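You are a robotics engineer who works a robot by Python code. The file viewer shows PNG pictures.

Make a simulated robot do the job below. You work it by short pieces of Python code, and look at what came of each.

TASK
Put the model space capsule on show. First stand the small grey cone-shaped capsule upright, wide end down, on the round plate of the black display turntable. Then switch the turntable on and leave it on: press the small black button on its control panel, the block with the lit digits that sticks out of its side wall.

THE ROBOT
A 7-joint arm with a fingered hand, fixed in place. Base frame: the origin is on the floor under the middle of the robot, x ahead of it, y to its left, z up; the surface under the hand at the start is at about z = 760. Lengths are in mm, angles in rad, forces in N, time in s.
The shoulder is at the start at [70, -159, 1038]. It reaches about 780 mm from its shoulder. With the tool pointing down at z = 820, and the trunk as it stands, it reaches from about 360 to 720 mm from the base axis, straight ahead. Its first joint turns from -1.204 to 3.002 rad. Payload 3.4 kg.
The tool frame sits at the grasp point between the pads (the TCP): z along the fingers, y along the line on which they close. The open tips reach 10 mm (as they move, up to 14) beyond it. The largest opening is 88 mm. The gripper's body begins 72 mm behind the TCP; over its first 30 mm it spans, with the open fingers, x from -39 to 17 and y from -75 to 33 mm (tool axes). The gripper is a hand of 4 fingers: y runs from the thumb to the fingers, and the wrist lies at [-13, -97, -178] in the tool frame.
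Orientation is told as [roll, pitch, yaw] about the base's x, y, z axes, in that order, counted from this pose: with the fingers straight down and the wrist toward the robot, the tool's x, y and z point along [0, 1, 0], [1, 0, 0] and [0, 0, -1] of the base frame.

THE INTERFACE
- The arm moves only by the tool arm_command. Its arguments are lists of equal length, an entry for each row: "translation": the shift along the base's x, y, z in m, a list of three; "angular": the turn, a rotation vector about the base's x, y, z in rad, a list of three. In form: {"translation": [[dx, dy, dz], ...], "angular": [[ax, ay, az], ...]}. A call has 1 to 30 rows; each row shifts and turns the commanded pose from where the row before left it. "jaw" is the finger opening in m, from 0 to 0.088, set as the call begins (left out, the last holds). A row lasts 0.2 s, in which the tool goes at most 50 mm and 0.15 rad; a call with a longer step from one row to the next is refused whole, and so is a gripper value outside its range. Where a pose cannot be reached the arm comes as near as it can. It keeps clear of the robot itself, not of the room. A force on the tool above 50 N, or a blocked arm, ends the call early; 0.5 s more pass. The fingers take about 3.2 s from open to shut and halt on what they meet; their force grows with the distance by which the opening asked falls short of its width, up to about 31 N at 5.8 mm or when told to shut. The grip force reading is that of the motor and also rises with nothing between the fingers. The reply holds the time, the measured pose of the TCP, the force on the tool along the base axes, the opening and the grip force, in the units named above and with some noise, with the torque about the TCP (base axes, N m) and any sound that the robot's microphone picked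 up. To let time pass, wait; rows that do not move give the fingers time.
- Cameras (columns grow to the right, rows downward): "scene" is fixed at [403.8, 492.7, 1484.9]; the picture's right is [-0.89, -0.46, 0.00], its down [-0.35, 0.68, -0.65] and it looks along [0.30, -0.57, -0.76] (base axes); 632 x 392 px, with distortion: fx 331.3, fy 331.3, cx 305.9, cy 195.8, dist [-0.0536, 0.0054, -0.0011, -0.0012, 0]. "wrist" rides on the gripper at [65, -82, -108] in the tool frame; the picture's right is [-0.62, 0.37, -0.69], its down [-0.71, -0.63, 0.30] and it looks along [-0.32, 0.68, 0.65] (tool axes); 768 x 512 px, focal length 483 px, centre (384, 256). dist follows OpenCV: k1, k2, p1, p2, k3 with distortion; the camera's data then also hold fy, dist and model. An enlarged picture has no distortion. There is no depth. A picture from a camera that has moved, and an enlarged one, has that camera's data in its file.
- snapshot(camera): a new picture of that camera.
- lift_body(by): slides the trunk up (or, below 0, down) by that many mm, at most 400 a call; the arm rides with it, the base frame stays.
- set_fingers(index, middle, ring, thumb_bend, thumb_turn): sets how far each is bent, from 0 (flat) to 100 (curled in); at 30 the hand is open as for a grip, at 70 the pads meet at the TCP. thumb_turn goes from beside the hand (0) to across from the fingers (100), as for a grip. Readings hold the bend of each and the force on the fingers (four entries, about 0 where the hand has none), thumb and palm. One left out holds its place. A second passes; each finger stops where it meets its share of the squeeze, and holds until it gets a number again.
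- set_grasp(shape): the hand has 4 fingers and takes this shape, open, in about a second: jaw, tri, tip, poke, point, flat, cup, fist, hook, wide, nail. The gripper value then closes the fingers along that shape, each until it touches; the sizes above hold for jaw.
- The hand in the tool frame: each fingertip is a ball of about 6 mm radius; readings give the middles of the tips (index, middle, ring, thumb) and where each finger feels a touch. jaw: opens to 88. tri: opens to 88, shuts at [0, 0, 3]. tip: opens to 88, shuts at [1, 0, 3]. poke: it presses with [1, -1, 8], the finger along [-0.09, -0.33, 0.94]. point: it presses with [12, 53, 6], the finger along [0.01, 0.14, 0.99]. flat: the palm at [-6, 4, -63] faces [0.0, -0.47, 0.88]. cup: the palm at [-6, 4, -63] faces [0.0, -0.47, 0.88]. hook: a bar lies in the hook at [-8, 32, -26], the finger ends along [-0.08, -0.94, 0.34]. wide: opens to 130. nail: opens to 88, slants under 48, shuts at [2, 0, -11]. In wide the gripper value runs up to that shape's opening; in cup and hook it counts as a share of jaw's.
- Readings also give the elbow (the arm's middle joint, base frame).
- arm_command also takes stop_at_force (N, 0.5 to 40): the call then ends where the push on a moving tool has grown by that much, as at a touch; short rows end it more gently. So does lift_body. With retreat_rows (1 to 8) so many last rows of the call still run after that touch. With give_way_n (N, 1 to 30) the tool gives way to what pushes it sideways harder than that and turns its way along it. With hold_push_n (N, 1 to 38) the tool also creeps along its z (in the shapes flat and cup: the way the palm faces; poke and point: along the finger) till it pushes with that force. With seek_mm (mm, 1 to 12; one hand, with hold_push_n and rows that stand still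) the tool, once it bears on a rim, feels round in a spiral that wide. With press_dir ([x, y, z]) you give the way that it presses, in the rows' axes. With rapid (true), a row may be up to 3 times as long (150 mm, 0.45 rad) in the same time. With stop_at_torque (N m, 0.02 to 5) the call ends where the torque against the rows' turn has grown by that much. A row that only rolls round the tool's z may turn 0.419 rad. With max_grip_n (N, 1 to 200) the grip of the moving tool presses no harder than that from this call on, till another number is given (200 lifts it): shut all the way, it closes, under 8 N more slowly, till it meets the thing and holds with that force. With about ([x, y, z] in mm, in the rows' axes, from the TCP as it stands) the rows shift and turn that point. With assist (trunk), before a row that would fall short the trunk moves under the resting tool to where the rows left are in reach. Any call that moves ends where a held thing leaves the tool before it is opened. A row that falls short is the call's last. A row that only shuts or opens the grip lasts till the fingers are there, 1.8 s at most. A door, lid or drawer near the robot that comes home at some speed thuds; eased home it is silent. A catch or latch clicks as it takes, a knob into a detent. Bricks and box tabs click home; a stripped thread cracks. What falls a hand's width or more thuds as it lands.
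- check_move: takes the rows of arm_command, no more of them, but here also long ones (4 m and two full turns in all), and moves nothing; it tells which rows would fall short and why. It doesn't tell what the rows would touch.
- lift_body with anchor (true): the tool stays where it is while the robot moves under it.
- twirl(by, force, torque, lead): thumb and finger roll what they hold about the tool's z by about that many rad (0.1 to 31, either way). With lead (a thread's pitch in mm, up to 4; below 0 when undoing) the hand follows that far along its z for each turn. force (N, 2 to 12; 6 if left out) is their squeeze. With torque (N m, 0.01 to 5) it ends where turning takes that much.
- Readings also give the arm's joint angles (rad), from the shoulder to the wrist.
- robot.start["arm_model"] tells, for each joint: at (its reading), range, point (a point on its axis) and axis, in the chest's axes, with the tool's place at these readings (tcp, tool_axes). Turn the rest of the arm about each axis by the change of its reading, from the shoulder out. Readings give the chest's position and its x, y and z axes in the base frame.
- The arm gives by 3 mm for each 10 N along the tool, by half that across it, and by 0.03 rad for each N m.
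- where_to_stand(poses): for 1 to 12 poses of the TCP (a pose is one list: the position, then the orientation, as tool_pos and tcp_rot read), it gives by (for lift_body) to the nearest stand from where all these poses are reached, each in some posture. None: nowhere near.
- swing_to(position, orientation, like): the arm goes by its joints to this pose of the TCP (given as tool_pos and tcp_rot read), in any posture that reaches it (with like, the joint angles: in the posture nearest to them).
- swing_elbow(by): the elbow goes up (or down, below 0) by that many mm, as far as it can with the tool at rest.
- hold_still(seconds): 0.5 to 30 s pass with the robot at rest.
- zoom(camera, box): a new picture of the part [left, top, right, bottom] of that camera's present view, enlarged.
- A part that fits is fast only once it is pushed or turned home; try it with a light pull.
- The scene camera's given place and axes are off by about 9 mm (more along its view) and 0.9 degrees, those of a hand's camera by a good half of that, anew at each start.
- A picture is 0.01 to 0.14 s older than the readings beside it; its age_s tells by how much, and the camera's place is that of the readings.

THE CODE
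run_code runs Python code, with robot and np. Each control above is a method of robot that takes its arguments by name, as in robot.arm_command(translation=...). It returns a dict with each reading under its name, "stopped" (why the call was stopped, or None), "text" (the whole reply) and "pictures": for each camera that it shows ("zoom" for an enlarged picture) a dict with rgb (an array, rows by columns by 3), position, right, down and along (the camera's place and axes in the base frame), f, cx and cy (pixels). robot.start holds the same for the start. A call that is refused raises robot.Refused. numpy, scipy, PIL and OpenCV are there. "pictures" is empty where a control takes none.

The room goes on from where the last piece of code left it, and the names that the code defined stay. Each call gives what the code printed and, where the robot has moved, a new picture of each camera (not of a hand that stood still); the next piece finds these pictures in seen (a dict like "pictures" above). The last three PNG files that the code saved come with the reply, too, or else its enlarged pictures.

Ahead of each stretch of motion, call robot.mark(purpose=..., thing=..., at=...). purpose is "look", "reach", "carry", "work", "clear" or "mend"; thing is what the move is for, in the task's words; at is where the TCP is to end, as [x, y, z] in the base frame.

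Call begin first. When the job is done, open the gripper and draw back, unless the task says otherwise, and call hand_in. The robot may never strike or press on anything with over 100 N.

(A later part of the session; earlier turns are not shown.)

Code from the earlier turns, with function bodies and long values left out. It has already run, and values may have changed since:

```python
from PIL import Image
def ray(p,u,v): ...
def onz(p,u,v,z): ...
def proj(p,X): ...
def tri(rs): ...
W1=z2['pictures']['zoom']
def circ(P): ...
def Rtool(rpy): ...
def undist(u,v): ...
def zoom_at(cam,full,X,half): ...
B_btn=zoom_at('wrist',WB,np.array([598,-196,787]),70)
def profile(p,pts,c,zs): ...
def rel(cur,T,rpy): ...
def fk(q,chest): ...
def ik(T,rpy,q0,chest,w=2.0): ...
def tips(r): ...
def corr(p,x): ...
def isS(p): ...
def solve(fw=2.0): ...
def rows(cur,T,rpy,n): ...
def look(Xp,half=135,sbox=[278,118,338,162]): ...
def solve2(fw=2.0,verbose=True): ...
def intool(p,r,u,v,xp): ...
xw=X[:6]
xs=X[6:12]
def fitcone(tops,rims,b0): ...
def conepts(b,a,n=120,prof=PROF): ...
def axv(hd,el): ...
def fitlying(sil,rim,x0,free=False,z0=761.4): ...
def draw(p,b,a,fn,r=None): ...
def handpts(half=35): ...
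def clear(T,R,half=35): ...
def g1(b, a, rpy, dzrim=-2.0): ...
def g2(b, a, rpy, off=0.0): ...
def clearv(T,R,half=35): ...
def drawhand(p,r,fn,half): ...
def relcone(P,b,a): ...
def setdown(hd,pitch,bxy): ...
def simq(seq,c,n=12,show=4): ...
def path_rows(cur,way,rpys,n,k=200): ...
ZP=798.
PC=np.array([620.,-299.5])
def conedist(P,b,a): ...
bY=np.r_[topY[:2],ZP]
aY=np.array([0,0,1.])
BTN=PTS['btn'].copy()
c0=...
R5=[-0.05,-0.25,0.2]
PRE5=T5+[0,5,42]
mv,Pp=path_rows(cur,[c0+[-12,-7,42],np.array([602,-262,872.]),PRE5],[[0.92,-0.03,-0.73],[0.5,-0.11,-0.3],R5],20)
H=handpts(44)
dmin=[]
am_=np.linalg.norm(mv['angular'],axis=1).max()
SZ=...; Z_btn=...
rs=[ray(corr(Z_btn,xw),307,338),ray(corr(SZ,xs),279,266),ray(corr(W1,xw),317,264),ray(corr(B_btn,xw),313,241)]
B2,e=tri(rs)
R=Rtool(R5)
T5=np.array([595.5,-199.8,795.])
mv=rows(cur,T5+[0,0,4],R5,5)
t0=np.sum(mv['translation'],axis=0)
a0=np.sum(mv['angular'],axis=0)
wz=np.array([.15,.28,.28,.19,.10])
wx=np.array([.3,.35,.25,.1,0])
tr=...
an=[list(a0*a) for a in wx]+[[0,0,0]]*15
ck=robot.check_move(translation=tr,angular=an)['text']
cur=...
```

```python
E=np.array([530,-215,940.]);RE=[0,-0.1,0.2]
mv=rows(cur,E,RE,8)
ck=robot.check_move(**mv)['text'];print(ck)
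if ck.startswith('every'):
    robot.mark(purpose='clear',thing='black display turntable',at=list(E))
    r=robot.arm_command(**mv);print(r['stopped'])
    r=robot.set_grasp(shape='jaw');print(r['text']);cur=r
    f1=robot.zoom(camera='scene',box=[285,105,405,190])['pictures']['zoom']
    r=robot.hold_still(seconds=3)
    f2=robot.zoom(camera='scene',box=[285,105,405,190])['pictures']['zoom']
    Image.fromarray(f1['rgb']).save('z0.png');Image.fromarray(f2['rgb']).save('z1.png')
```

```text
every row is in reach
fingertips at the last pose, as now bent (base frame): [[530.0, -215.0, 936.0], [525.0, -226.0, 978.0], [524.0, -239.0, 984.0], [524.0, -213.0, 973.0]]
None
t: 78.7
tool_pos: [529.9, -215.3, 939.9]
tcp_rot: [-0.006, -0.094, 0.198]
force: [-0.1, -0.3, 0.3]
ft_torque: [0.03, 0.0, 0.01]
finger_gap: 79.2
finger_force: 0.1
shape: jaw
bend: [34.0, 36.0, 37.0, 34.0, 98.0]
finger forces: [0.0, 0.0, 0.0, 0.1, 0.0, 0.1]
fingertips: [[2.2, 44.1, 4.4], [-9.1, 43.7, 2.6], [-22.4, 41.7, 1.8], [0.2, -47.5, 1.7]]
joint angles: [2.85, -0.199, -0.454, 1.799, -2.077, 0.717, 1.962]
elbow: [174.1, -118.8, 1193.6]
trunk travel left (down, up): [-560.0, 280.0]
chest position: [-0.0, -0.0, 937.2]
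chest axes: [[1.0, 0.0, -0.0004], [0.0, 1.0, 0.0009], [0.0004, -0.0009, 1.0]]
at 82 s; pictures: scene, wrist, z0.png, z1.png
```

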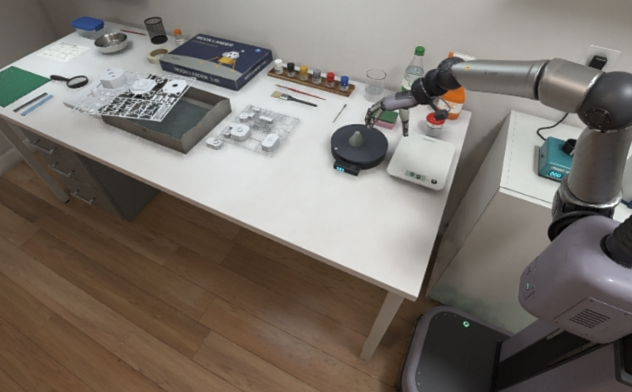

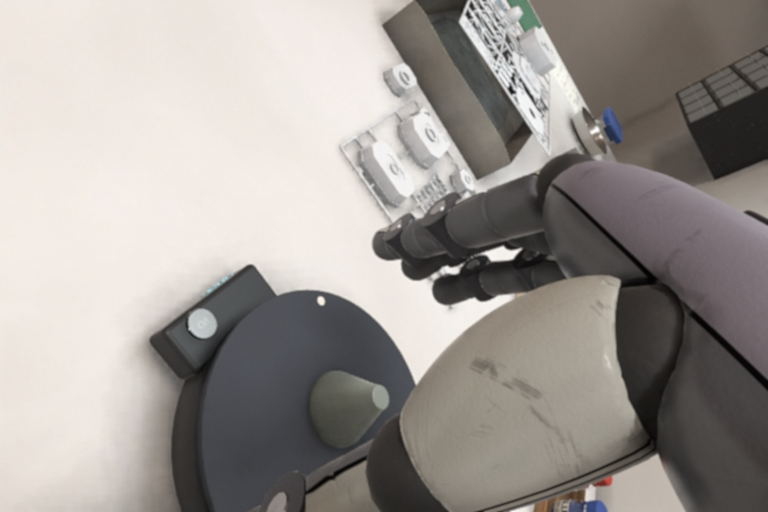

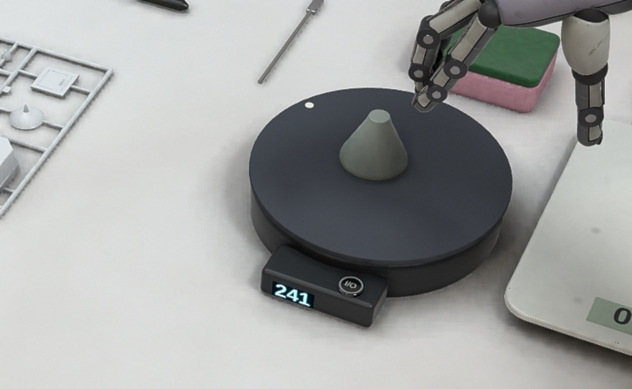

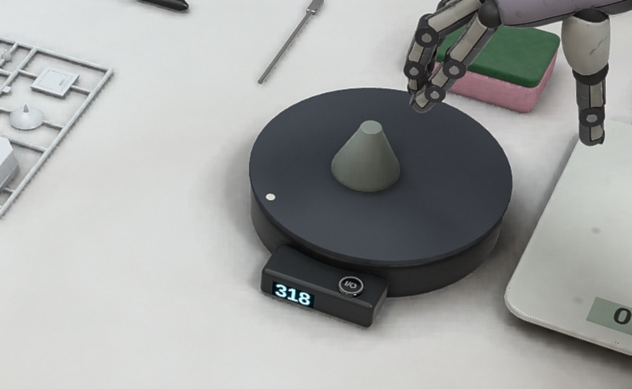

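Request:
hand_in()

```text
Handed in.
```

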